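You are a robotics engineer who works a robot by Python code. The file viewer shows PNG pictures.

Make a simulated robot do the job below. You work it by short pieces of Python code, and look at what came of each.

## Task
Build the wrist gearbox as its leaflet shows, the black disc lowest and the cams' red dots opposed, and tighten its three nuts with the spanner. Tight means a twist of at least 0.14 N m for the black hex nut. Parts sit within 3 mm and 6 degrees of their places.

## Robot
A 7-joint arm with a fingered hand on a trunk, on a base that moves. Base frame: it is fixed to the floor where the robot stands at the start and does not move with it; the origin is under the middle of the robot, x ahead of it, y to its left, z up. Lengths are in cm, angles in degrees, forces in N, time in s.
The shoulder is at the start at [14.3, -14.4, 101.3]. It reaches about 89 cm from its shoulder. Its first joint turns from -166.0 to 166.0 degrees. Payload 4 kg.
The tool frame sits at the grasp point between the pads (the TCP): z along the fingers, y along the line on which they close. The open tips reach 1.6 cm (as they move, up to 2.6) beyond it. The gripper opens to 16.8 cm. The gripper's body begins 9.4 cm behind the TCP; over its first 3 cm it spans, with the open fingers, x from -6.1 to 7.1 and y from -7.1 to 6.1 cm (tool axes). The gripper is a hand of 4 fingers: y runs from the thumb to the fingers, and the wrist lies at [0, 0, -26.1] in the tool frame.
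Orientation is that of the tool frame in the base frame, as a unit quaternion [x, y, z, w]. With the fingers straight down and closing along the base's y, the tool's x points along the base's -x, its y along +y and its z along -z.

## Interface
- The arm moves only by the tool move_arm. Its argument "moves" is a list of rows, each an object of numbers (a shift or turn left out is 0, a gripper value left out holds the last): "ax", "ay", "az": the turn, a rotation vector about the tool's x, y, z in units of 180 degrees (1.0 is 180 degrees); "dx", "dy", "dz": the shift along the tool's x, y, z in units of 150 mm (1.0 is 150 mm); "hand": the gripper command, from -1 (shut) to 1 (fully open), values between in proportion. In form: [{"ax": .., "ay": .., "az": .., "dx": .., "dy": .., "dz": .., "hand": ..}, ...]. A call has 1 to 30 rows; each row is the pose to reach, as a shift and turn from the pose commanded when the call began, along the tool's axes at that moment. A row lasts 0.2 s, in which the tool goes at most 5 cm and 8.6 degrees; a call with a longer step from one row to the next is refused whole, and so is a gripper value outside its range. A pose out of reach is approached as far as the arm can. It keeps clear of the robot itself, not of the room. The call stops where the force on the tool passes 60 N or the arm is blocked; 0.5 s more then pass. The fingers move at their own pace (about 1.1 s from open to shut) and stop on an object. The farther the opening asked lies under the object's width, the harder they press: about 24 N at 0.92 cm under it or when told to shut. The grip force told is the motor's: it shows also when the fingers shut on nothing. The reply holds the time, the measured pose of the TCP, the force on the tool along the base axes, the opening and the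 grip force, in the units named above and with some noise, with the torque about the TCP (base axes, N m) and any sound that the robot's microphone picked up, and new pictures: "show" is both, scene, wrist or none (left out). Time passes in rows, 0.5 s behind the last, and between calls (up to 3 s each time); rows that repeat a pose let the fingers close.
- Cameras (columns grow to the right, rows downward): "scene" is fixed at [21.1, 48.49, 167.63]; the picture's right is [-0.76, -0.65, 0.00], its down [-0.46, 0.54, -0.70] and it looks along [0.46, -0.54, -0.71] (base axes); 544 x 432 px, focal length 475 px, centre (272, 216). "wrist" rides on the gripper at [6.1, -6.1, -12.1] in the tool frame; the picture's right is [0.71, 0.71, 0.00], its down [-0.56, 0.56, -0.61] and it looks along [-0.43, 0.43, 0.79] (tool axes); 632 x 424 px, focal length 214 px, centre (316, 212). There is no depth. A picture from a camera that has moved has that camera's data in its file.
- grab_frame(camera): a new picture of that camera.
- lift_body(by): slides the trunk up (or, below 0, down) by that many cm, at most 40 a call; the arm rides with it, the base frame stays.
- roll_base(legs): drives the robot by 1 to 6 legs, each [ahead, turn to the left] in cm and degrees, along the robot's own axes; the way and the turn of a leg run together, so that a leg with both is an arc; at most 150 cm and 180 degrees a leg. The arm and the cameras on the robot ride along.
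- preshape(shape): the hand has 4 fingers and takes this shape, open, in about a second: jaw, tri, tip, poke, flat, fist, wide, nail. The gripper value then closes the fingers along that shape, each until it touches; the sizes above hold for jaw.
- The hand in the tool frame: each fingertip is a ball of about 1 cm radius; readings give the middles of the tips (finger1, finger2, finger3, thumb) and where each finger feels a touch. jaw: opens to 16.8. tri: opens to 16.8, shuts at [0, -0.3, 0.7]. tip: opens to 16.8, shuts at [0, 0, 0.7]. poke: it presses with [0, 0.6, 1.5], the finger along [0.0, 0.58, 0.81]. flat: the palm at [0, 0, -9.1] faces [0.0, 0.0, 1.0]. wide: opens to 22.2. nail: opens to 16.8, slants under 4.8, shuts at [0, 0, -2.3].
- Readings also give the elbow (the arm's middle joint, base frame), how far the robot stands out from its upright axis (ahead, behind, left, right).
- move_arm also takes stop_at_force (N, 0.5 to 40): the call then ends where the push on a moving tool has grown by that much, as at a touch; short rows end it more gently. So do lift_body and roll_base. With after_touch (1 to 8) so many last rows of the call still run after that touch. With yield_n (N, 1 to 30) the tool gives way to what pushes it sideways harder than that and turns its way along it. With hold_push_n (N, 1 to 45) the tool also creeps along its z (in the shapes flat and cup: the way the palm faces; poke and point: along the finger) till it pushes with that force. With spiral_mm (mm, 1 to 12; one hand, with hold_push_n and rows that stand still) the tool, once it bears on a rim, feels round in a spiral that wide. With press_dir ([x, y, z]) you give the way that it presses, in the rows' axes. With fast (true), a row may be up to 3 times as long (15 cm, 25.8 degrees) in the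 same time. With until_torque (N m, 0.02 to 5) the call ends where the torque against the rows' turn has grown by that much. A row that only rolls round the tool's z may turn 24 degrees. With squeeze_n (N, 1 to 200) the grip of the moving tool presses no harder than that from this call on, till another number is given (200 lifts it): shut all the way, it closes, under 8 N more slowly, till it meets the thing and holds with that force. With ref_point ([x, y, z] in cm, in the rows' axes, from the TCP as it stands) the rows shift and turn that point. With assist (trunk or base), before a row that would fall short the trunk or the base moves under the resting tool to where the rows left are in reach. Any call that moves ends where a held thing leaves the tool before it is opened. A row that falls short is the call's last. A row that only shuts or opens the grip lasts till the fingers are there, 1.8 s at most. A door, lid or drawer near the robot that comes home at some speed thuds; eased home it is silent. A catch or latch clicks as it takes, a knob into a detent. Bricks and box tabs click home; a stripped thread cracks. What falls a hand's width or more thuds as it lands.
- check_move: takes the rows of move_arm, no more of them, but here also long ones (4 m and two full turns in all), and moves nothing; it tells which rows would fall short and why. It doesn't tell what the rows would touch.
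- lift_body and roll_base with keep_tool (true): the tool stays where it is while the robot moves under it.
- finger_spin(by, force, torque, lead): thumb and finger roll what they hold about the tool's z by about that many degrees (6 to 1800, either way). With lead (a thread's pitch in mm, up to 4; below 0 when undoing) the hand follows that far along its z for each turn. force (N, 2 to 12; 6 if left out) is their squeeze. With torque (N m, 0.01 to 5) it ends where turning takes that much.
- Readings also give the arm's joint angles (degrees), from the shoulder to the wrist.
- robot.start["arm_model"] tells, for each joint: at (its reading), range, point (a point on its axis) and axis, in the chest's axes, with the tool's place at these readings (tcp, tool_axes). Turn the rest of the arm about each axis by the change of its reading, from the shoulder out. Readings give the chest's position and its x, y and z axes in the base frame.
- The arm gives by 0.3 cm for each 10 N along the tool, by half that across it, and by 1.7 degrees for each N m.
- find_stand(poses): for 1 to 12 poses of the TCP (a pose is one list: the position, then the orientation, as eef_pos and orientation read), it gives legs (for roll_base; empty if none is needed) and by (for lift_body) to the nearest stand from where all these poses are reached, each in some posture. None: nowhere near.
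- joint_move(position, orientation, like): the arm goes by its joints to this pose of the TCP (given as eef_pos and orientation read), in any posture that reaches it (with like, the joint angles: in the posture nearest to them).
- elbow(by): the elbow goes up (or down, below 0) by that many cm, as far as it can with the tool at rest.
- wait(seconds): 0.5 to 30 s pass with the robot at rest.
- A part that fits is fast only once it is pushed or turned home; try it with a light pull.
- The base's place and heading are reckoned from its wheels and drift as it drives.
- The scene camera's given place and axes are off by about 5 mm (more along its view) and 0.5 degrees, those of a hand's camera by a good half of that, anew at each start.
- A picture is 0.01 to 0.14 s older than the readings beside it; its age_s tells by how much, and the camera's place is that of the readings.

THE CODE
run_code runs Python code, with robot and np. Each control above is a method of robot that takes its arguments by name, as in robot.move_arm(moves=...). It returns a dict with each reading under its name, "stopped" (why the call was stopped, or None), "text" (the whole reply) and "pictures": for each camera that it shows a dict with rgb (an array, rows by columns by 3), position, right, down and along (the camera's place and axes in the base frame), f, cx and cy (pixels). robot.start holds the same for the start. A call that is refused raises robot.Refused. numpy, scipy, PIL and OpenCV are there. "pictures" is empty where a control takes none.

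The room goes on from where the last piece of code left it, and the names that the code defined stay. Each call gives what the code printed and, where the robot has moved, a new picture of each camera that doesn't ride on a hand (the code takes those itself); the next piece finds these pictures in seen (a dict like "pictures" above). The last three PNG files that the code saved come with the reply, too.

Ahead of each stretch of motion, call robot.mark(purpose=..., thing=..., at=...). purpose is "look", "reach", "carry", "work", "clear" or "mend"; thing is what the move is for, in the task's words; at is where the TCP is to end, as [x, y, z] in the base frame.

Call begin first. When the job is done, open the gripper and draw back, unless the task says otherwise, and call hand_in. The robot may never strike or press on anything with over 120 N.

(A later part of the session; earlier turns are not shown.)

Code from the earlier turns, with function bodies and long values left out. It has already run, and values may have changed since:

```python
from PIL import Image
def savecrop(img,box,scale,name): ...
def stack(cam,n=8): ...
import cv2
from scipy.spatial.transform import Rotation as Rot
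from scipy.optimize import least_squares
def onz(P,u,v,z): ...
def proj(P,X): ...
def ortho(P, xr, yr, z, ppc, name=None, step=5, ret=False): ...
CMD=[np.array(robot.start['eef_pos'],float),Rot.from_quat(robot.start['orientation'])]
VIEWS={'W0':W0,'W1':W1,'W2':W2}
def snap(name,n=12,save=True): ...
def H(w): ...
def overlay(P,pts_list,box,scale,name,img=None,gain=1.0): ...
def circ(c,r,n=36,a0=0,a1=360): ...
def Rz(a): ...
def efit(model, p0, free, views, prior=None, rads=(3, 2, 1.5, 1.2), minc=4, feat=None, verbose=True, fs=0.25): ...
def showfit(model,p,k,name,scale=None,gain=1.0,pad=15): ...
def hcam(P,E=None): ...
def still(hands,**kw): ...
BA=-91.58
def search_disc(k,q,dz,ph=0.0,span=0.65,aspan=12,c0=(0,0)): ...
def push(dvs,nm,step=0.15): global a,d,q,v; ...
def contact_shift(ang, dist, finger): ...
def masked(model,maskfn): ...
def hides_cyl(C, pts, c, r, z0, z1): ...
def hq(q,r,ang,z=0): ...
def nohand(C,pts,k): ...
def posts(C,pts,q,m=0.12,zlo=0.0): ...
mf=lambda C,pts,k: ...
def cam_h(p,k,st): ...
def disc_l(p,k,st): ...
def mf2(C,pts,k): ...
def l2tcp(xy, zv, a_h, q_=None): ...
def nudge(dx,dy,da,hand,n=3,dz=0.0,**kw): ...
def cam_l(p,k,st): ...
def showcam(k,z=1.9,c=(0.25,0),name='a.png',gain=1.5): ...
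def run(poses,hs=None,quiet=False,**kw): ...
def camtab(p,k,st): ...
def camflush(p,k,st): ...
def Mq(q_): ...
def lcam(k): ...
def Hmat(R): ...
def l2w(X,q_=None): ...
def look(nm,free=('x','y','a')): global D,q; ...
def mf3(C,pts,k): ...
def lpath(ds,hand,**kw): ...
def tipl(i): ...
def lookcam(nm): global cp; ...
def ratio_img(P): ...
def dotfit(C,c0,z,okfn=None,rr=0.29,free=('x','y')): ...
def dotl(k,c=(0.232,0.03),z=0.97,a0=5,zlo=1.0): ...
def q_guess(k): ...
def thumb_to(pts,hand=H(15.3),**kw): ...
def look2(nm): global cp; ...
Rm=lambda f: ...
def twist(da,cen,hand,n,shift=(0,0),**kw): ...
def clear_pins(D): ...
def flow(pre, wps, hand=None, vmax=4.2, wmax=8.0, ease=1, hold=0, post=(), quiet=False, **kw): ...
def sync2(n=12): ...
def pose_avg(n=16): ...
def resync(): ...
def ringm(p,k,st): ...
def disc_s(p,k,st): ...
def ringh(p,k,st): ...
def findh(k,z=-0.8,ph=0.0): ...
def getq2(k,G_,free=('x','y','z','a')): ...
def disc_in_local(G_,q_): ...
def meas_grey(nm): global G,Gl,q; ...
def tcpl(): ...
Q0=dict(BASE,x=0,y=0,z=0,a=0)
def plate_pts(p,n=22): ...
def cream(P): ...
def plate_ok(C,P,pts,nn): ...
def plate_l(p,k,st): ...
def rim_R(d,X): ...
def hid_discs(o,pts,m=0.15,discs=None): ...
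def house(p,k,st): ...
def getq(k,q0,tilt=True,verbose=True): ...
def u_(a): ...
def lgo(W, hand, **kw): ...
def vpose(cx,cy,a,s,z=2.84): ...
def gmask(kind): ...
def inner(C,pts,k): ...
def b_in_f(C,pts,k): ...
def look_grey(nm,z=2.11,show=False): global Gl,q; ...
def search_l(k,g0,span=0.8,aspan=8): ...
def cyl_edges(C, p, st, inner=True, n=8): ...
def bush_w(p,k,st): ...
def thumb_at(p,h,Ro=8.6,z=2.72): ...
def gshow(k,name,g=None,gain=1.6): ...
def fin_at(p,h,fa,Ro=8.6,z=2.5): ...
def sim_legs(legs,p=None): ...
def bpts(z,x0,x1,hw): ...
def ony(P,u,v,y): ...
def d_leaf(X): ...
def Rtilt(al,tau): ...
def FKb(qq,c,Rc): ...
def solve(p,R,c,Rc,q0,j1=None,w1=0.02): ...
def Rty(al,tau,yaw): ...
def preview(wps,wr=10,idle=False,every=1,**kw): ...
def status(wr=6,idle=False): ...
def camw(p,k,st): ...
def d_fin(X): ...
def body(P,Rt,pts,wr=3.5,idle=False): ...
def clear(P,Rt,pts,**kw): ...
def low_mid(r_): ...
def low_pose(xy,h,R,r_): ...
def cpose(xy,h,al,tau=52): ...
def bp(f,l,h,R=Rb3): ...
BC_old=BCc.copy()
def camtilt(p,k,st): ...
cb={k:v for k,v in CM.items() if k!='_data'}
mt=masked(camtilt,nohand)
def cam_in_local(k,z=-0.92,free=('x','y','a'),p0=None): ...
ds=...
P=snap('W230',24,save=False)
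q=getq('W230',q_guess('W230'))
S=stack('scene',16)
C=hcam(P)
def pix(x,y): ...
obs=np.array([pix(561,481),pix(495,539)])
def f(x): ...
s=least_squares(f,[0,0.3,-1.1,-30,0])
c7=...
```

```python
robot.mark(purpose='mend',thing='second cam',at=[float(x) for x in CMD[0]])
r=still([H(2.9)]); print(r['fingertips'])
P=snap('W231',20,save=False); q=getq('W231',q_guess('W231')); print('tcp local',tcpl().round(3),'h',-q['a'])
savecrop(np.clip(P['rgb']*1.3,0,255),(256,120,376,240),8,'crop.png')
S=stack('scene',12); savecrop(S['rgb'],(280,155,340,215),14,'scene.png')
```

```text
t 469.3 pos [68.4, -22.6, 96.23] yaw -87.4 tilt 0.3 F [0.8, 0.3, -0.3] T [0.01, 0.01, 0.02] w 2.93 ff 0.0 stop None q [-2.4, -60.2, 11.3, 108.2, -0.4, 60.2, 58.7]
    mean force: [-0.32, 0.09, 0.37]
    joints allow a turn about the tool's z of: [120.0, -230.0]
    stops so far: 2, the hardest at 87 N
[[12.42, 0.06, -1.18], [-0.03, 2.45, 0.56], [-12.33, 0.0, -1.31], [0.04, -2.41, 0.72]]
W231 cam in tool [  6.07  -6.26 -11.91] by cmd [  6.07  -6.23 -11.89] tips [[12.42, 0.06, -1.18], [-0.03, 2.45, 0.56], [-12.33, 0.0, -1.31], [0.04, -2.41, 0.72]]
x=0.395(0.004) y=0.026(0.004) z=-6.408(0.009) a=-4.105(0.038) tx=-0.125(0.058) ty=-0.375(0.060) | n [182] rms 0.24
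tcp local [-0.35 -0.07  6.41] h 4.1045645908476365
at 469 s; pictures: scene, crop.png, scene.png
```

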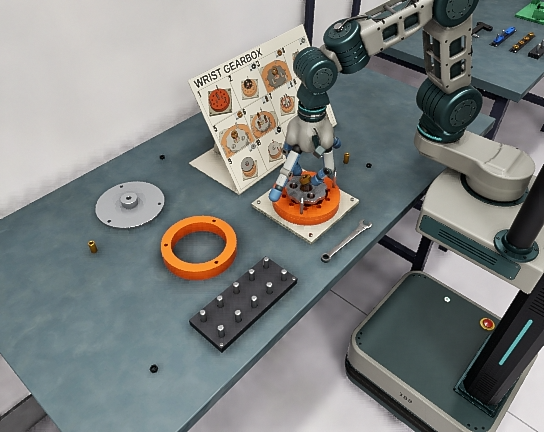

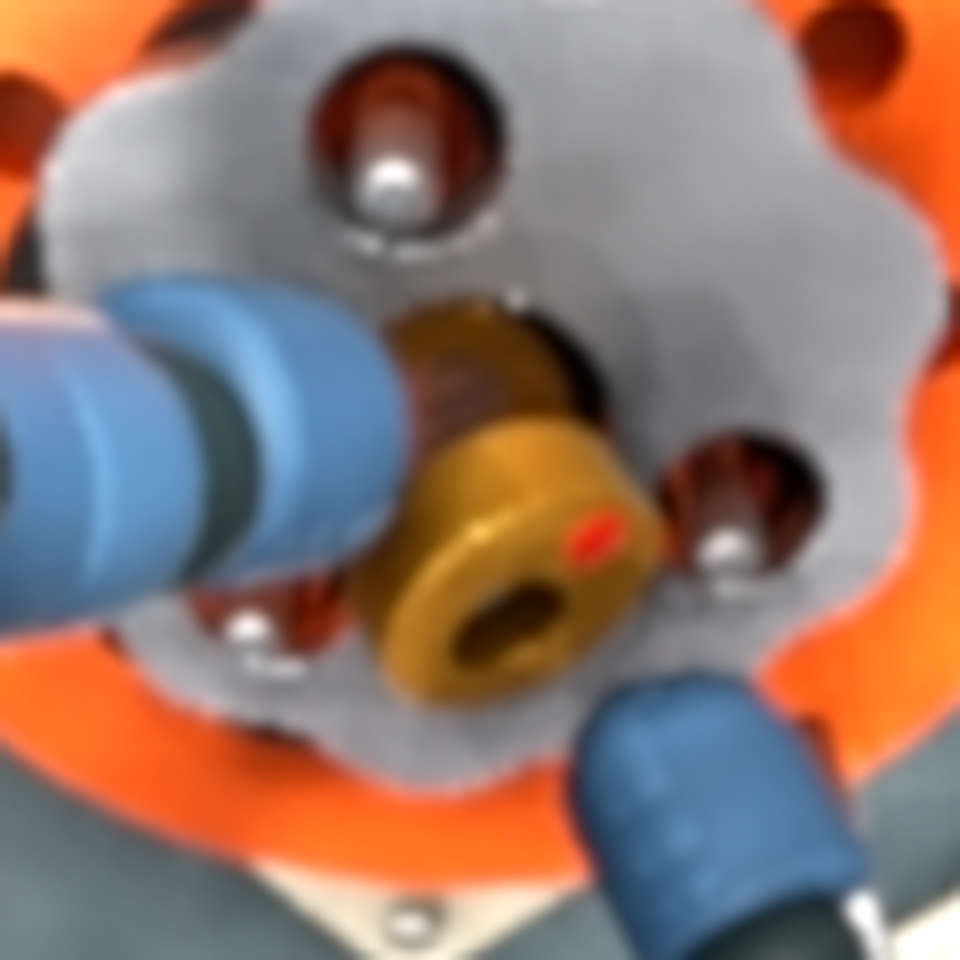

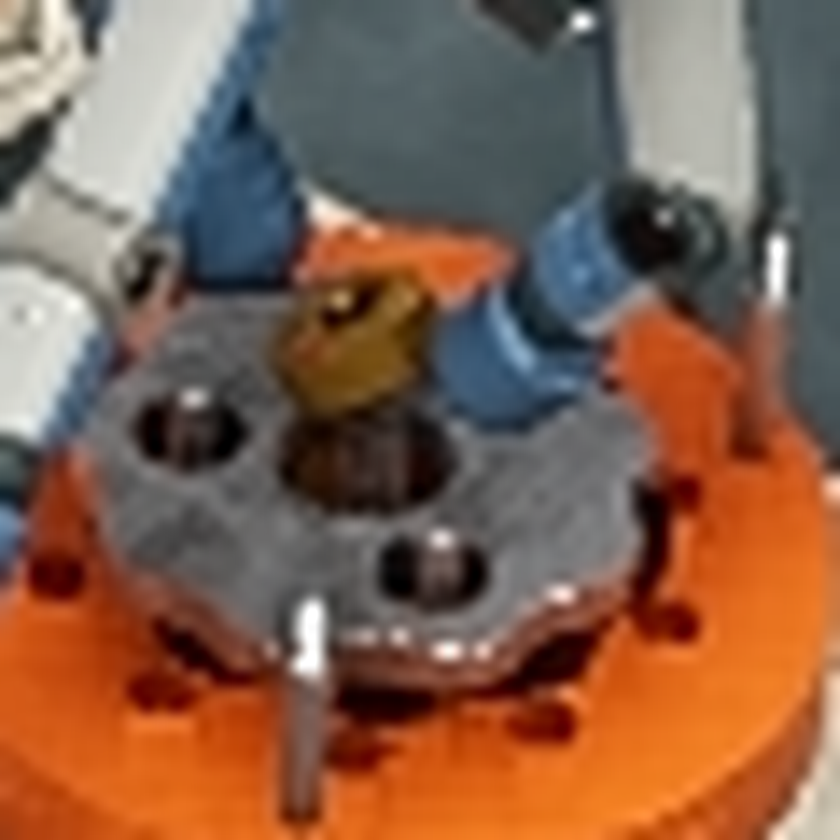

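```python
P=snap('W232',24,save=False); q=getq('W232',q_guess('W232')); print('tcp local',tcpl().round(3),'h',-q['a'])
print('diff to before',np.abs(P['rgb']-VIEWS['W231']['rgb'])[170:210,300:340].mean())
C=hcam(P)
def pix(x,y): return np.array([256+x/8-0.5,120+y/8-0.5])
obs=np.array([pix(596,538),pix(513,628)])
def f(x):
    M=Rot.from_rotvec(np.radians([x[3],x[4],0])).as_matrix(); c=x[:3]
    X=np.array([0.955*u_(178),-0.26*u_(178)])@M.T+c
    return np.concatenate([(proj(C,X)-obs).ravel(),[(x[2]+1.4)/0.1,(x[3]+28)/5,(x[4]+12)/5]])
s=least_squares(f,[0,0.3,-1.1,-30,0]); print(s.x)
c7=efit(mt,dict(cb,x=s.x[0],y=s.x[1],z=s.x[2],a=178,tx=s.x[3],ty=s.x[4]),['x','y','z','a','tx','ty'],['W232'],rads=(3,2,1.5,1.2),minc=3)
showfit(mt,c7,'W232','fit.png',gain=1.5)
for z in (-1.2,-1.4,-1.6):
    o=C['position']; c=np.array([c7['x'],c7['y'],c7['z']]); c=o+(c-o)*(z-o[2])/(c[2]-o[2])
    c8=efit(mt,dict(c7,x=c[0],y=c[1],z=z),['x','y','a','tx','ty'],['W232'],rads=(2,1.5,1.2),minc=3)
    M=Rot.from_rotvec(np.radians([c8['tx'],c8['ty'],0])).as_matrix(); c=np.array([c8['x'],c8['y'],z])
    hb=c+M@(-0.26*u_(c8['a'])+[0,0,-1]); print('   hole bottom local',(Mq(q).T@(hb-[q['x'],q['y'],q['z']])).round(2),'n',(Mq(q).T@M[:,2]).round(2))
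```

```text
W232 cam in tool [  6.07  -6.26 -11.91] by cmd [  6.07  -6.23 -11.89] tips [[12.42, 0.06, -1.18], [-0.03, 2.45, 0.56], [-12.33, 0.0, -1.31], [0.04, -2.41, 0.72]]
x=0.395(0.004) y=0.026(0.004) z=-6.407(0.009) a=-4.105(0.038) tx=-0.123(0.058) ty=-0.377(0.060) | n [183] rms 0.24
tcp local [-0.35 -0.06  6.41] h 4.104789784884824
diff to before 0.6268767361111113
[ -0.07   0.58  -1.4  -28.13 -12.38]
x=0.139(0.023) y=0.798(0.025) z=-1.945(0.053) a=178.922(1.106) tx=-27.774(0.439) ty=-5.448(0.470) | n [92] rms 0.30
x=-0.177(0.006) y=0.420(0.005) a=179.655(1.272) tx=-33.684(0.370) ty=-6.417(0.488) | n [88] rms 0.34
   hole bottom local [-0.17 -0.17  4.41] n [-0.14  0.54  0.83]
x=-0.103(0.006) y=0.515(0.006) a=179.592(1.268) tx=-32.246(0.395) ty=-6.270(0.487) | n [97] rms 0.36
   hole bottom local [-0.1  -0.05  4.2 ] n [-0.14  0.52  0.84]
x=-0.021(0.006) y=0.624(0.006) a=179.950(1.214) tx=-29.621(0.395) ty=-5.745(0.492) | n [94] rms 0.34
   hole bottom local [-0.04  0.1   3.97] n [-0.12  0.48  0.87]
at 469 s; pictures: fit.png
```

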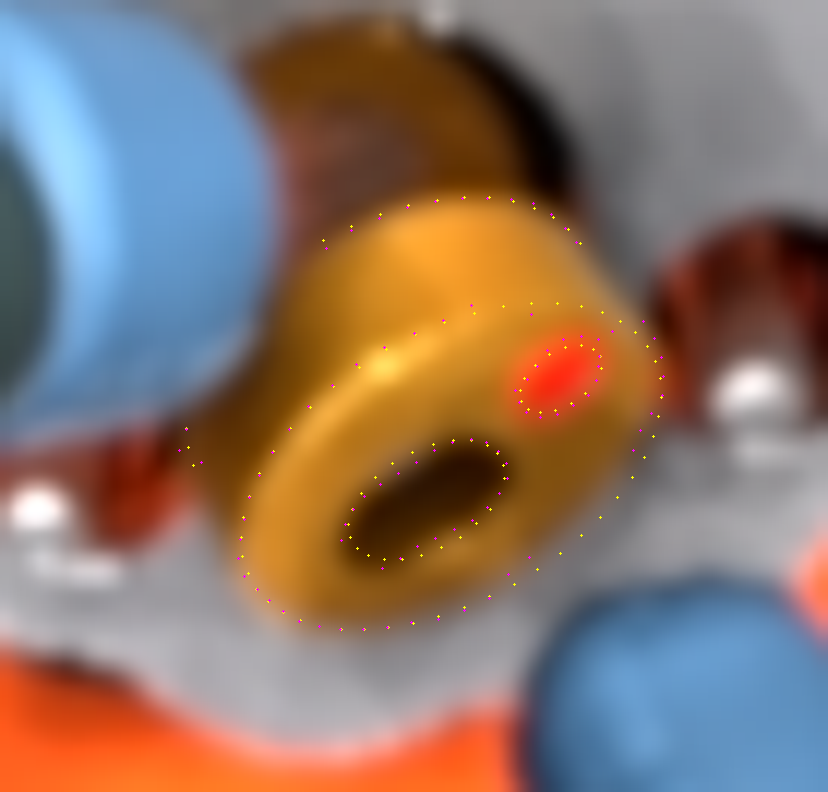

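```python
S=stack('scene',24); SC=dict(S)
Rg=np.stack([S['right'],S['down'],S['along']],1); u,_,vt=np.linalg.svd(Rg); Rg=u@vt; SC.update(right=Rg[:,0],down=Rg[:,1],along=Rg[:,2])
def sproj(X,off=(0,0)): return proj(SC,BC_old+np.asarray(X)@Rz(BA).T)+off
marks=[circ(3.1*u_(a)+[0,0,2.55],0.35,10)[0] for a in (0,120,240)]+[circ(7.2*u_(a)+[0,0,5.15],0.4,10)[0] for a in (90,210,330)]+[circ((-0.30,-0.065,2.0),1.53,40)[0]]+[circ(np.array([-0.30,-0.065,2.0])+3.1*u_(a),0.97,24)[0] for a in (120,240)]
def scene_m(p,k,st):
    X=[];T=[]
    for c,r_,n in [((-0.30,-0.065,2.0),1.53,40)]+[(np.array([-0.30,-0.065,2.0])+3.1*u_(a),0.97,24) for a in (120,240)]:
        o=circ(c,r_,n); X.append(o[0]); T.append(o[1])
    X=np.vstack(X);T=np.vstack(T)
    return dict(SC,cx=SC['cx']+p['u'],cy=SC['cy']+p['v']),BC_old+X@Rz(BA).T,T@Rz(BA).T,np.ones(len(X),bool),True
so=efit(scene_m,dict(u=0,v=0),['u','v'],['_'],rads=(2.5,1.5,1.2)); off=(so['u'],so['v'])
ims=[]
for z in (-1.2,-1.5,-1.8):
    o=C['position']; c=np.array([c7['x'],c7['y'],c7['z']]); c=o+(c-o)*(z-o[2])/(c[2]-o[2])
    M=Rot.from_rotvec(np.radians([-30,-5.8,0])).as_matrix()
    X=np.vstack([circ((0,0,0),1.45,40)[0],circ((0,0,-1),1.45,40)[0]]); D=np.vstack([circ(0.955*u_(179),0.2,8)[0],circ(-0.26*u_(179),0.56,16)[0]])
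    L=lambda X:(X@M.T+c-[q['x'],q['y'],q['z']])@Mq(q)
    ims.append(overlay(SC,[sproj(L(X),off),sproj(L(D),off),sproj(np.vstack(marks),off)],(292,166,322,200),14,None,gain=1.5))
Image.fromarray(np.hstack(ims)).save('ov.png')
```

```text
u=0.461(0.083) v=0.990(0.070) | n [80] rms 0.34
at 469 s; pictures: ov.png
```

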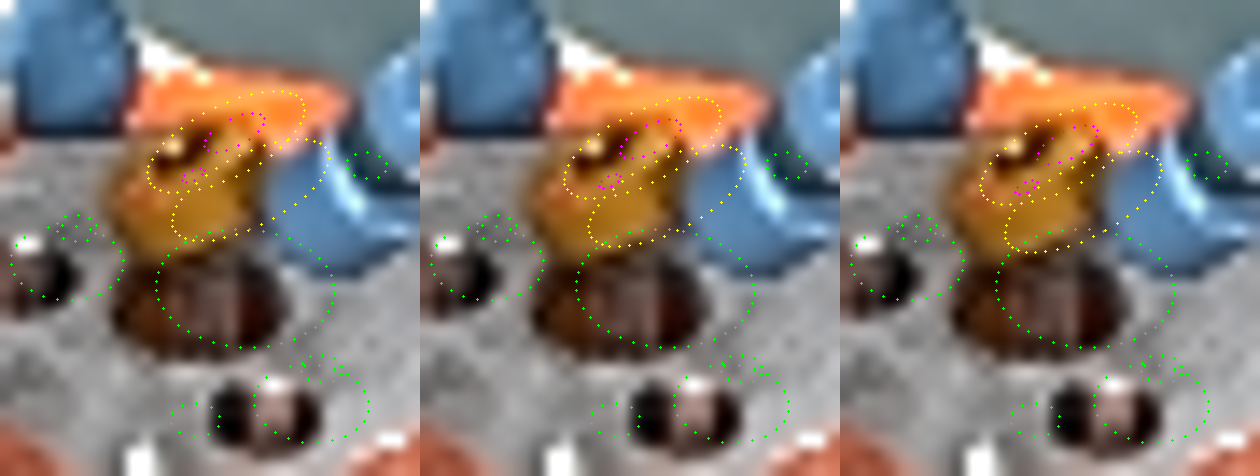

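```python
so=efit(scene_m,dict(u=-2.9,v=1.9),['u','v'],['_'],rads=(1.5,1.2)); off=(so['u'],so['v'])
ims=[]
for z in (-1.2,-1.5,-1.8):
    o=C['position']; c=np.array([c7['x'],c7['y'],c7['z']]); c=o+(c-o)*(z-o[2])/(c[2]-o[2])
    M=Rot.from_rotvec(np.radians([-30,-5.8,0])).as_matrix()
    X=np.vstack([circ((0,0,0),1.45,40)[0],circ((0,0,-1),1.45,40)[0]]); D=np.vstack([circ(0.955*u_(179),0.2,8)[0],circ(-0.26*u_(179),0.56,16)[0]])
    L=lambda X:(X@M.T+c-[q['x'],q['y'],q['z']])@Mq(q)
    print(z,'top centre local',L(np.zeros((1,3))).round(2))
    ims.append(overlay(SC,[sproj(L(X),off),sproj(L(D),off),sproj(np.vstack(marks),off)],(292,166,322,200),14,None,gain=1.5))
Image.fromarray(np.hstack(ims)).save('ov.png')
```

```text
u=-2.864(0.057) v=2.182(0.050) | n [88] rms 0.20
-1.2 top centre local [[-0.58  0.35  5.21]]
-1.5 top centre local [[-0.46  0.51  4.91]]
-1.8 top centre local [[-0.34  0.67  4.61]]
at 469 s; pictures: ov.png
```

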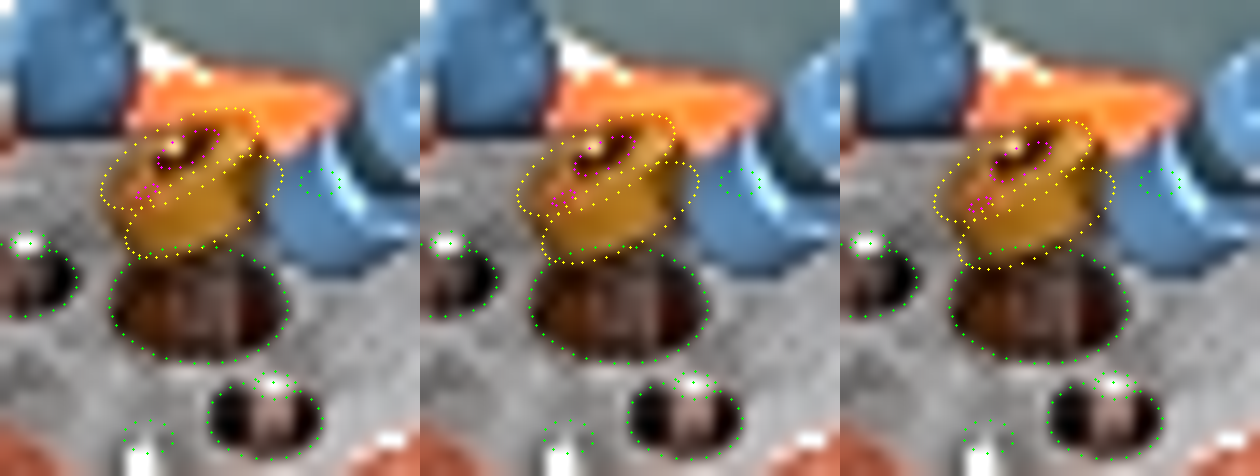

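```python
robot.mark(purpose='mend',thing='second cam',at=[float(x) for x in l2w([-0.1,0,6.7])])
h=4.1
r=lgo([(-0.33,-0.05,7.0,h),(-0.25,0.3,7.9,h),(-0.1,0.95,8.1,h),(-0.1,1.0,8.05,h)],[H(2.9),H(2.9),H(0.5),H(0.5)],squeeze_n=200)
P=snap('W233',16,save=False); q=getq('W233',q_guess('W233')); print('tcp local',tcpl().round(3),'h',-q['a'],tipl(1).round(2),tipl(3).round(2))
savecrop(np.clip(P['rgb']*1.3,0,255),(256,120,376,240),8,'crop.png')
S=stack('scene',12); savecrop(S['rgb'],(280,150,340,210),14,'scene.png')
```

```text
t 470.6 pos [69.36, -22.87, 97.93] yaw -87.4 tilt 0.3 F [0.3, 0.2, -0.1] T [-0.02, 0.0, -0.02] w 0.65 ff 0.0 stop None q [-2.4, -58.5, 10.7, 105.5, -0.5, 63.6, 57.1]
    joints allow a turn about the tool's z of: [120.0, -230.0]
    stops so far: 2, the hardest at 87 N
   tips [[12.22, 0.03, -1.28], [0.0, 1.19, 0.52], [-12.33, 0.0, -1.31], [-0.01, -1.11, 0.63]]
W233 cam in tool [  6.09  -6.13 -12.01] by cmd [  6.1   -6.16 -12.06] tips [[12.22, 0.03, -1.28], [0.0, 1.19, 0.52], [-12.33, 0.0, -1.31], [-0.01, -1.11, 0.63]]
x=0.095(0.004) y=-1.042(0.004) z=-8.080(0.009) a=-4.075(0.041) tx=-0.022(0.060) ty=-0.301(0.061) | n [198] rms 0.22
tcp local [-0.13  1.03  8.08] h 4.075097255046754 [-0.21  2.22  7.56] [-0.04 -0.07  7.45]
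at 471 s; pictures: scene, crop.png, scene.png
```

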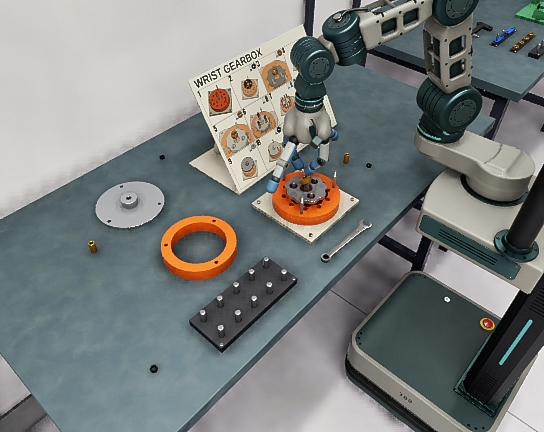

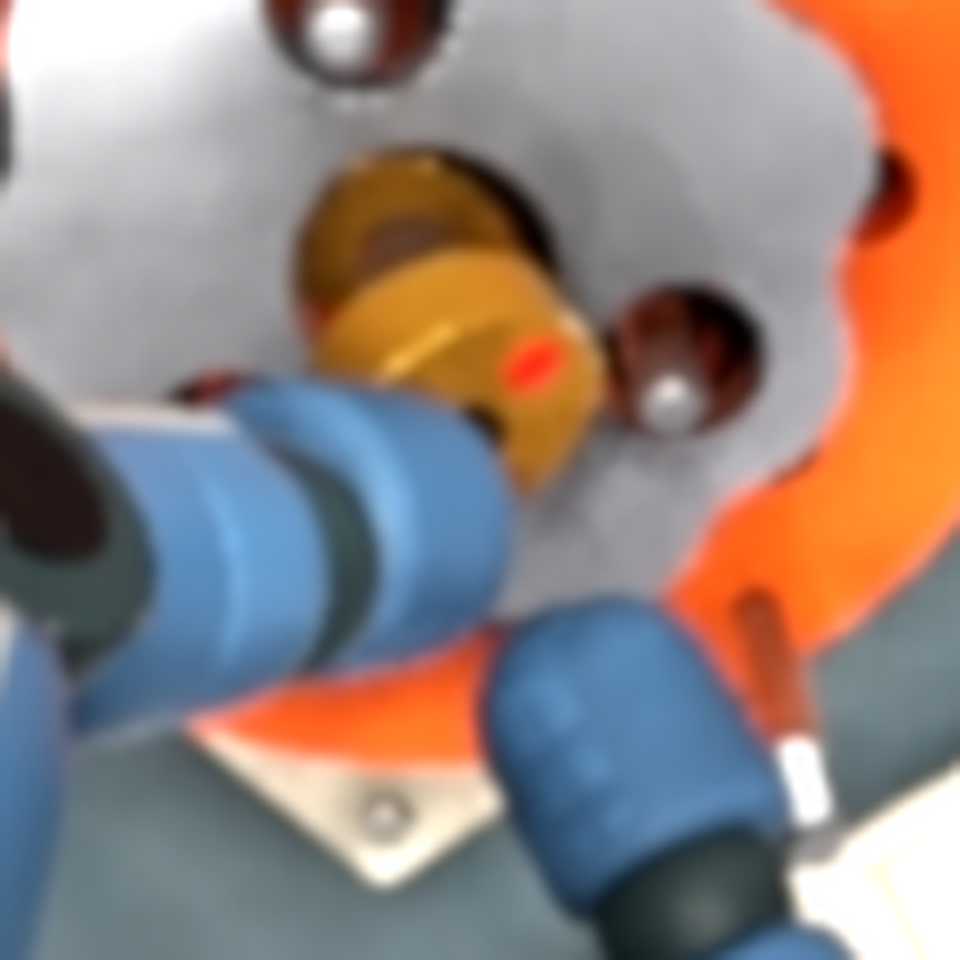

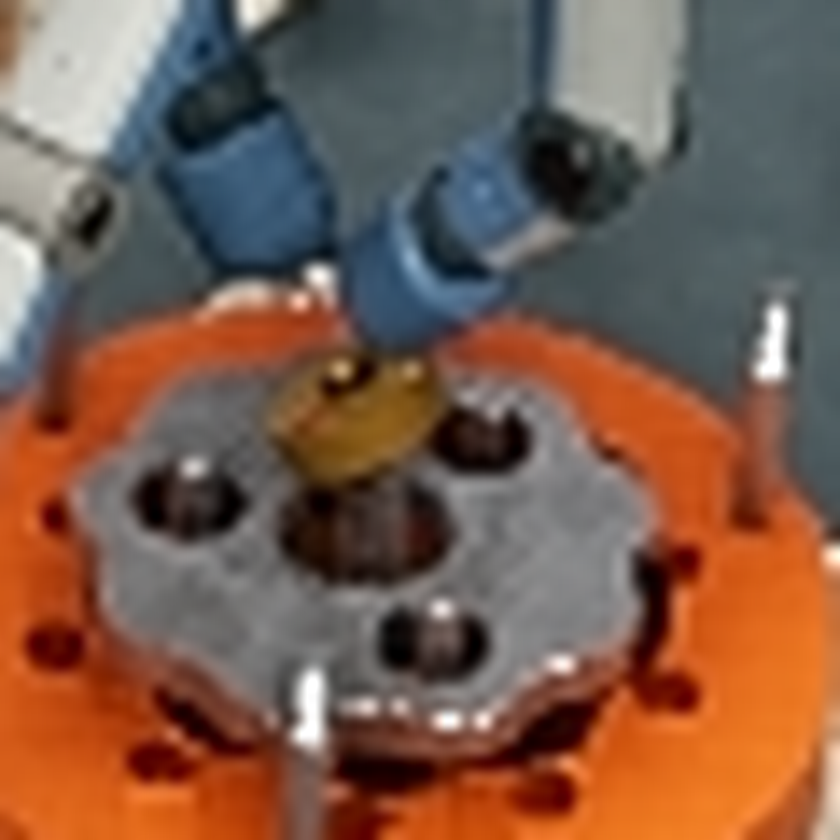

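```python
def camtl(p,k,st):
    C=lcam(k); c=np.array([p['x'],p['y'],p['z']]); M=Rot.from_rotvec(np.radians([p['tx'],p['ty'],0])).as_matrix()
    pts,tan,nn=circ((0,0,0),p['r'],48); h=circ(Rz(p['a'])@np.array([-p['e'],0,0]),p['rh'],24); dt=circ(Rz(p['a'])@np.array([p['rd'],0,0]),p['rr'],16)
    if st is None:
        v=M.T@(C['position']-c)-pts; v/=np.linalg.norm(v,axis=1)[:,None]; st=(nn*v).sum(1)>0
    low=pts[st].copy(); low[:,2]-=p['th']
    X=np.vstack([pts,low,h[0],dt[0]]); T=np.vstack([tan,tan[st],h[1],dt[1]])
    return C,X@M.T+c,T@M.T,np.ones(len(X),bool),st
ml=masked(camtl,nohand)
c9=efit(ml,dict(cb,x=-0.52,y=0.43,z=5.05,a=183,tx=-30,ty=-8,r=1.45),['x','y','z','a','tx','ty'],['W232','W233'],rads=(2,1.5,1.2),minc=3)
showfit(ml,c9,'W233','fit.png',gain=1.4)
```

```text
x=-0.456(0.012) y=0.519(0.015) z=4.943(0.033) a=188.089(0.784) tx=-33.106(0.338) ty=-5.643(0.457) | n [90, 53] rms 0.31
at 471 s; pictures: fit.png
```

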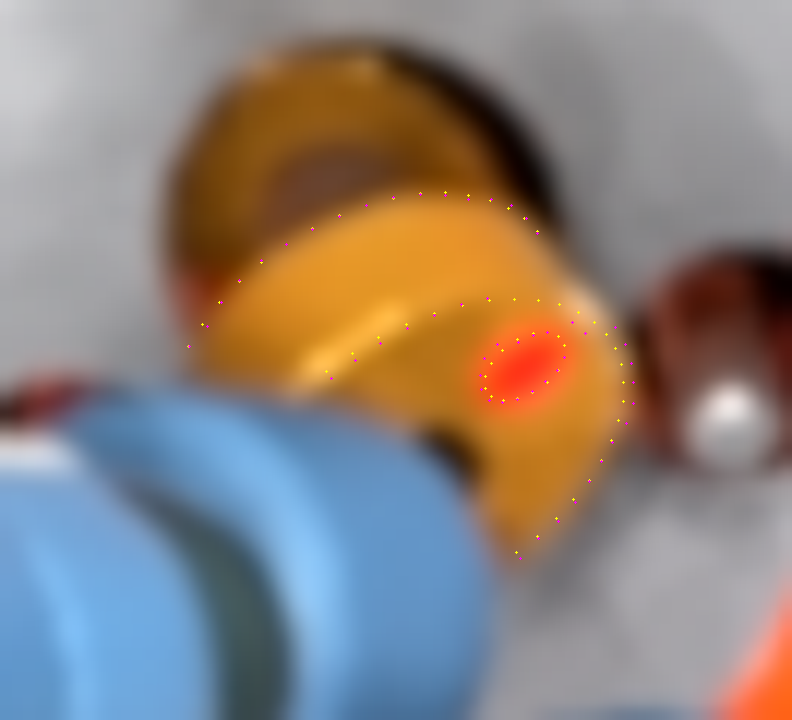

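```python
W=[(-0.12,y,z,h) for y,z in [(0.87,7.78),(0.74,7.52),(0.62,7.37),(0.5,7.28),(0.38,7.2),(0.26,7.13),(0.14,7.06),(0.03,6.98),(-0.03,6.87),(-0.04,6.74),(-0.04,6.62)]]
r=lgo(W,None,stop_at_force=3)
P=snap('W234',16,save=False); q=getq('W234',q_guess('W234')); print('tcp local',tcpl().round(3),'h',-q['a'],tipl(1).round(2),tipl(3).round(2))
savecrop(np.clip(P['rgb']*1.3,0,255),(256,120,376,240),8,'crop.png')
S=stack('scene',12); savecrop(S['rgb'],(280,150,340,210),14,'scene.png')
```

```text
t 473.1 pos [68.24, -22.9, 96.55] yaw -87.4 tilt 0.3 F [0.2, -0.2, -0.2] T [-0.01, -0.02, 0.0] w 0.58 ff 0.1 stop None q [-2.5, -59.9, 10.7, 108.5, -0.4, 60.5, 58.5]
    joints allow a turn about the tool's z of: [120.0, -230.0]
    stops so far: 2, the hardest at 87 N
   tips [[12.44, 0.02, -1.19], [0.02, 1.21, 0.72], [-12.5, -0.01, -1.36], [0.01, -1.21, 0.62]]
W234 cam in tool [  6.23  -6.03 -12.04] by cmd [  6.19  -6.15 -12.16] tips [[12.44, 0.02, -1.19], [0.02, 1.21, 0.72], [-12.5, -0.01, -1.36], [0.01, -1.21, 0.62]]
x=0.195(0.004) y=0.038(0.004) z=-6.669(0.008) a=-4.103(0.039) tx=-0.112(0.057) ty=-0.343(0.059) | n [187] rms 0.23
tcp local [-0.15 -0.06  6.67] h 4.103184259680198 [-0.26  1.14  5.95] [-0.08 -1.27  6.05]
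at 473 s; pictures: scene, crop.png, scene.png
```

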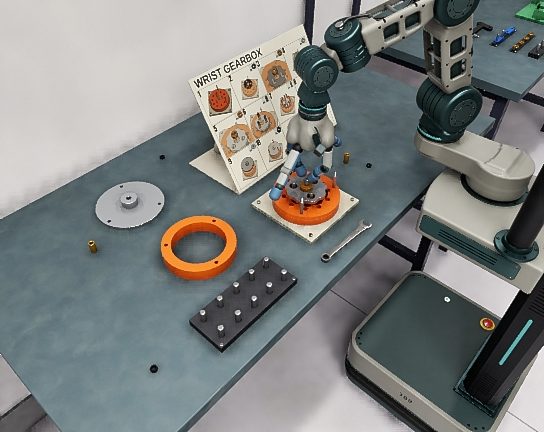

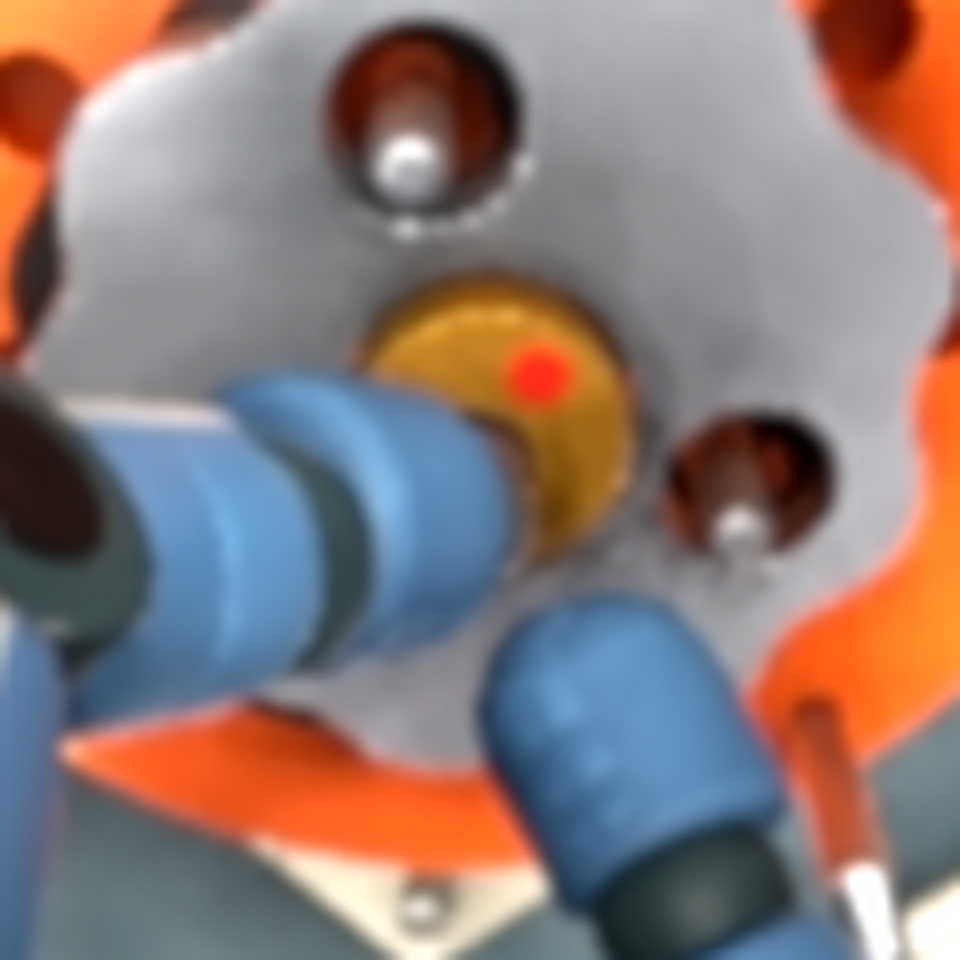

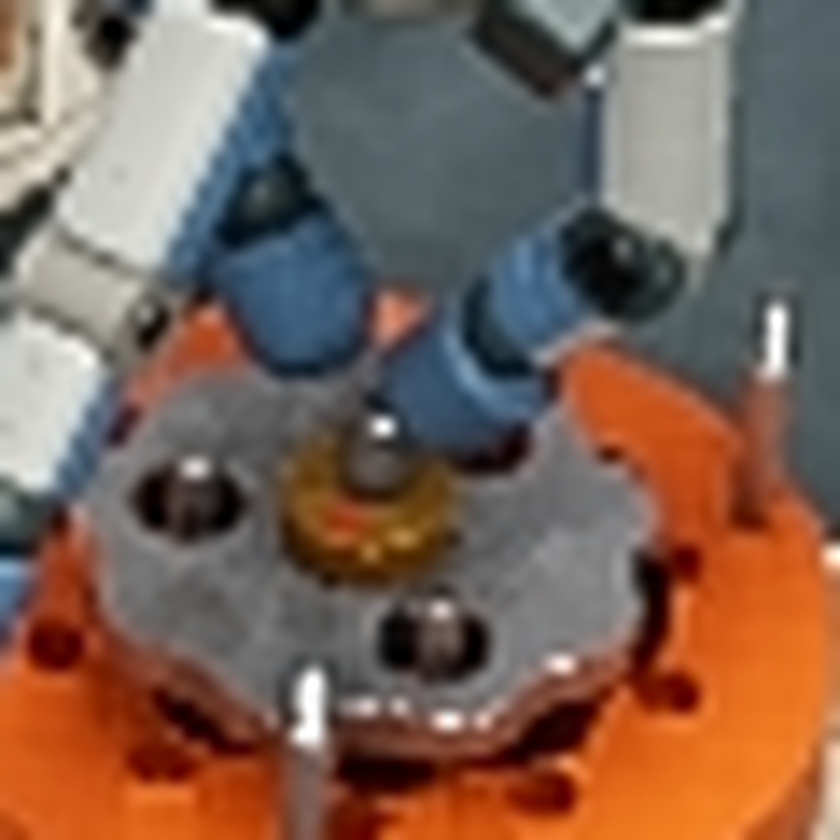

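```python
P=snap('W235',24,save=False); q=getq('W235',q_guess('W235'))
print('diff',np.abs(P['rgb']-VIEWS['W234']['rgb'])[150:190,300:340].mean())
def camtop(p,k,st):
    C=lcam(k); c=np.array([p['x'],p['y'],p['z']]); M=Rot.from_rotvec(np.radians([p['tx'],p['ty'],0])).as_matrix()
    o=circ((0,0,0),p['r'],48); dt=circ(Rz(p['a'])@np.array([p['rd'],0,0]),p['rr'],24)
    X=np.vstack([o[0],dt[0]])@M.T+c
    return C,X,np.vstack([o[1],dt[1]])@M.T,np.ones(72,bool),True
mk=masked(camtop,lambda C,pts,k:nohand(C,pts,k)&~posts(C,pts,Q0,m=0.12,zlo=2.0))
for z in (2.0,2.4,2.7,3.0):
    o=lcam('W235')['position']; g=onz(lcam('W235'),256+539/8-0.5,120+376/8-0.5,z); v=g[:2]-[-0.3,-0.06]
    print(z,'dot at',g.round(2),'from bore centre r %.2f az %.1f'%(np.linalg.norm(v),np.degrees(np.arctan2(v[1],v[0]))%360))
ims=[]
for z in (2.0,2.5,3.0):
    a_=ortho(lcam('W235'),(-2.6,2.0),(-2.3,2.3),z,90,None,step=1); a_=np.clip(a_*1.3,0,255).astype(np.uint8).copy()
    cv2.circle(a_,(int((2.3+0.06)*90),int((2.0+0.3)*90)),int(1.5*90),(0,255,0),1); ims.append(a_)
Image.fromarray(np.hstack(ims)).save('ov.png')
S=stack('scene',24); SC['rgb']=S['rgb']
ims=[overlay(SC,[sproj(circ((-0.3,-0.06,z),1.45,40)[0],off),sproj(circ((-0.3-0.94,-0.06-0.15,z),0.25,8)[0],off)],(294,172,320,198),16,None,gain=1.5) for z in (2.3,2.6,3.0)]
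Image.fromarray(np.hstack(ims)).save('ov2.png')
```

```text
W235 cam in tool [  6.23  -6.03 -12.04] by cmd [  6.19  -6.15 -12.16] tips [[12.44, 0.02, -1.19], [0.02, 1.21, 0.72], [-12.5, -0.01, -1.36], [0.01, -1.21, 0.62]]
x=0.195(0.004) y=0.038(0.004) z=-6.670(0.008) a=-4.102(0.039) tx=-0.117(0.057) ty=-0.343(0.059) | n [187] rms 0.23
diff 1.1071440972222222
2.0 dot at [-0.95  0.01  2.  ] from bore centre r 0.66 az 173.8
2.4 dot at [-1.07 -0.15  2.4 ] from bore centre r 0.77 az 186.4
2.7 dot at [-1.15 -0.26  2.7 ] from bore centre r 0.88 az 193.4
3.0 dot at [-1.24 -0.38  3.  ] from bore centre r 0.99 az 198.9
at 473 s; pictures: ov.png, ov2.png
```

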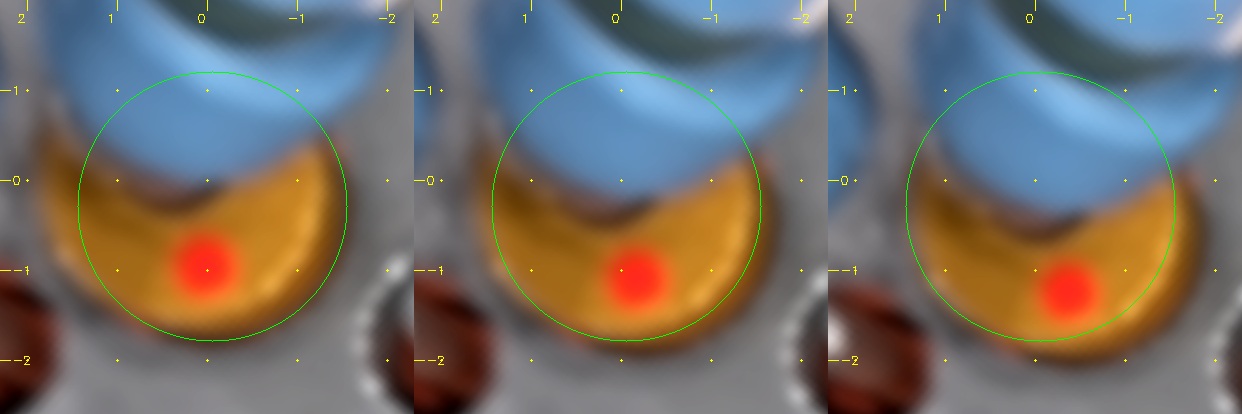

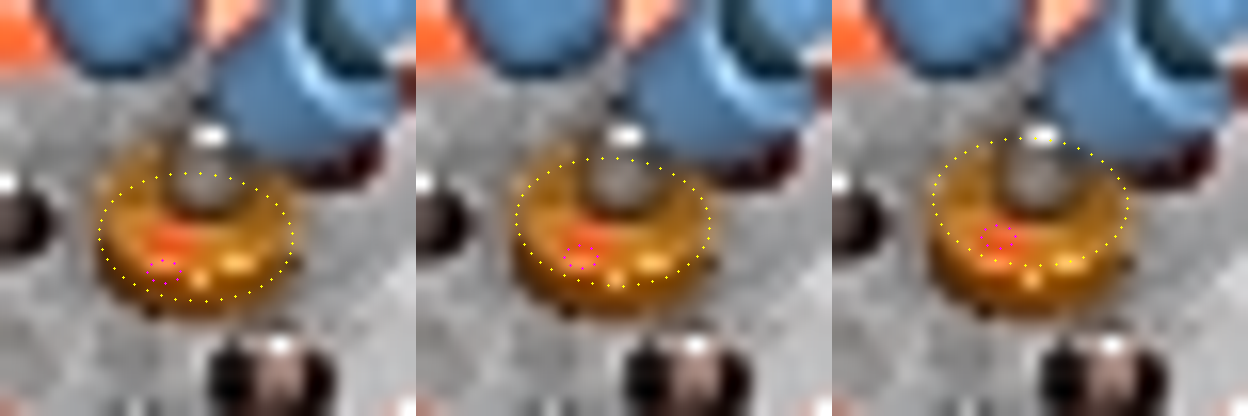

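```python
robot.mark(purpose='mend',thing='second cam',at=[float(x) for x in l2w([-0.3,-0.06,3.95])])
h=5
r=lgo([(-0.2,-0.06,6.6,h),(-0.28,-0.06,5.9,h),(-0.28,-0.06,5.0,h),(-0.28,-0.06,4.45,h)],H(3.5))
P=snap('W236',24,save=False); q=getq('W236',q_guess('W236')); print('tcp local',tcpl().round(3),'h',-q['a'],tipl(1).round(2),tipl(3).round(2))
savecrop(np.clip(P['rgb']*1.3,0,255),(256,130,376,250),8,'crop.png')
c10=efit(mk,dict(cb,x=-0.3,y=-0.06,z=2.9,a=196,tx=0,ty=0,r=1.45),['x','y','z','a'],['W235','W236'],rads=(2,1.5,1.2),minc=4)
showfit(mk,c10,'W236','fit.png',gain=1.3)
```

```text
t 474.3 pos [68.34, -22.79, 94.23] yaw -86.4 tilt 0.3 F [0.5, 0.4, -0.1] T [-0.02, 0.02, 0.01] w 3.59 ff 0.1 stop None q [-2.2, -60.3, 12.9, 110.4, -0.4, 56.5, 57.5]
    joints allow a turn about the tool's z of: [120.0, -230.0]
    stops so far: 2, the hardest at 87 N
   tips [[12.44, 0.02, -1.19], [0.08, 2.67, 0.74], [-12.5, -0.01, -1.36], [0.01, -2.62, 0.6]]
W236 cam in tool [  6.21  -6.05 -12.06] by cmd [  6.11  -6.07 -12.1 ] tips [[12.44, 0.02, -1.19], [0.08, 2.67, 0.74], [-12.5, -0.01, -1.36], [0.01, -2.62, 0.6]]
x=0.184(0.004) y=0.022(0.004) z=-4.416(0.008) a=-5.122(0.037) tx=-0.024(0.056) ty=-0.417(0.056) | n [176] rms 0.24
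tcp local [-0.15 -0.04  4.42] h 5.121900193502479 [-0.47  2.61  3.68] [ 0.07 -2.65  3.82]
x=-0.498(0.015) y=-0.335(0.022) z=3.459(0.047) a=195.910(0.531) | n [51, 53] rms 0.32
at 474 s; pictures: scene, crop.png, fit.png
```

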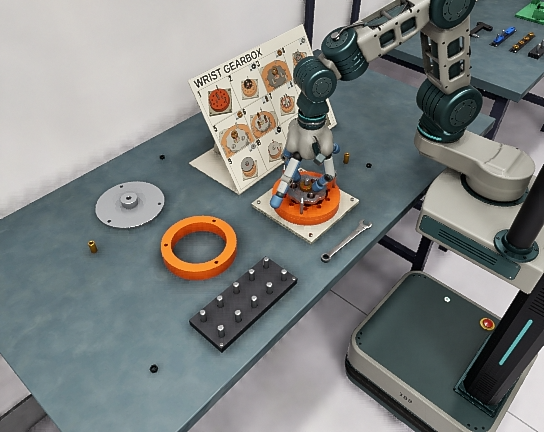

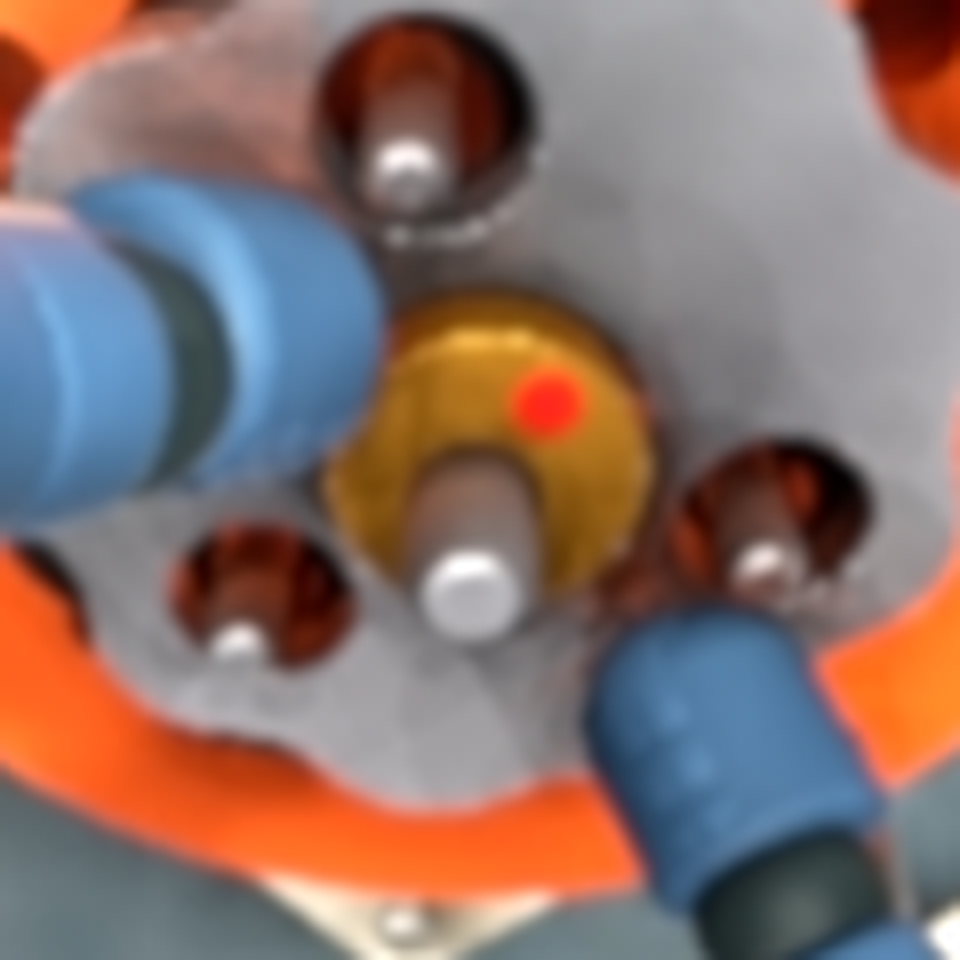

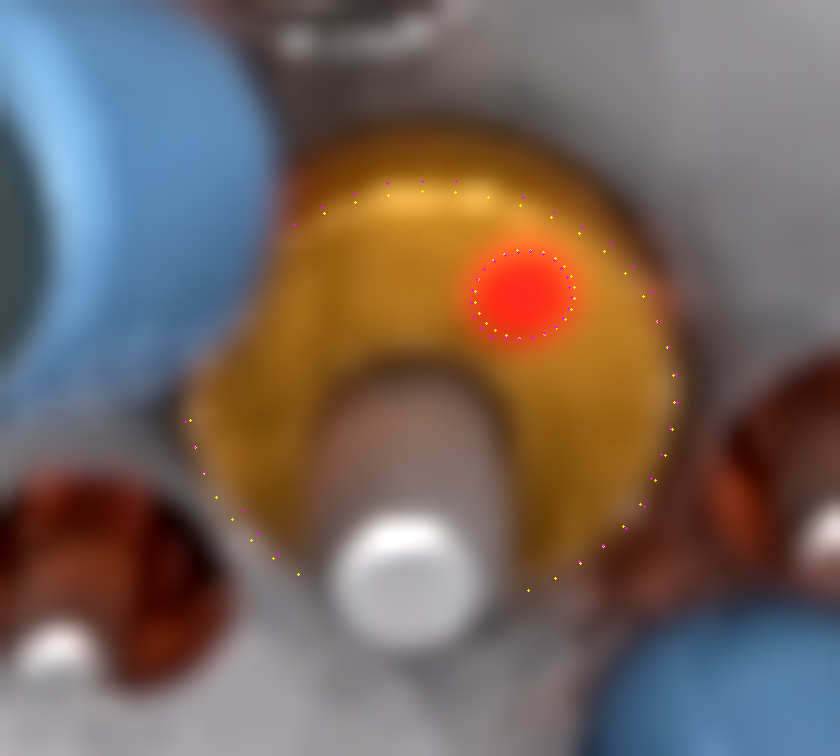

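```python
r=lgo([(-0.29,-0.06,4.15,5),(-0.30,-0.06,3.98,5),(-0.30,-0.06,3.98,5),(-0.30,-0.06,3.98,5)],[None,None,None,-1],squeeze_n=2)
P=snap('W237',16,save=False); q=getq('W237',q_guess('W237')); print('tcp local',tcpl().round(3),'h',-q['a'],tipl(1).round(2),tipl(3).round(2))
savecrop(np.clip(P['rgb']*1.3,0,255),(256,130,376,250),8,'crop.png')
c10=efit(mk,dict(cb,x=-0.3,y=-0.06,z=2.93,a=196,tx=0,ty=0,r=1.48),['x','y','a'],['W237'],rads=(2,1.5,1.2),minc=4)
```

```text
t 476.3 pos [68.32, -22.58, 93.66] yaw -86.4 tilt 0.3 F [-0.2, -0.1, 0.0] T [-0.01, 0.04, 0.02] w 2.64 ff 1.7 stop None q [-2.4, -60.1, 13.6, 110.4, -0.4, 55.8, 57.6]
    mean force: [-0.07, 0.04, 0.68]
    touch: [-, [-0.1, 1.43, 0.89], -, [0.02, -1.59, 0.89]]
    joints allow a turn about the tool's z of: [120.0, -230.0]
    stops so far: 2, the hardest at 87 N
   tips [[12.09, 0.04, -0.89], [-0.02, 2.08, 0.6], [-12.05, 0.07, -0.89], [0.04, -2.5, 0.72]]
W237 cam in tool [  6.1   -6.15 -12.15] by cmd [  6.08  -6.17 -12.05] tips [[12.09, 0.04, -0.89], [-0.02, 2.08, 0.6], [-12.05, 0.07, -0.89], [0.04, -2.5, 0.72]]
x=0.400(0.004) y=0.003(0.004) z=-4.003(0.008) a=-5.161(0.038) tx=0.028(0.057) ty=-0.420(0.056) | n [174] rms 0.25
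tcp local [-0.37 -0.03  4.01] h 5.160940362552255 [-0.54  2.04  3.41] [-0.19 -2.53  3.29]
x=-0.361(0.007) y=-0.123(0.011) a=193.452(0.822) | n [44] rms 0.30
at 476 s; pictures: scene, crop.png
```

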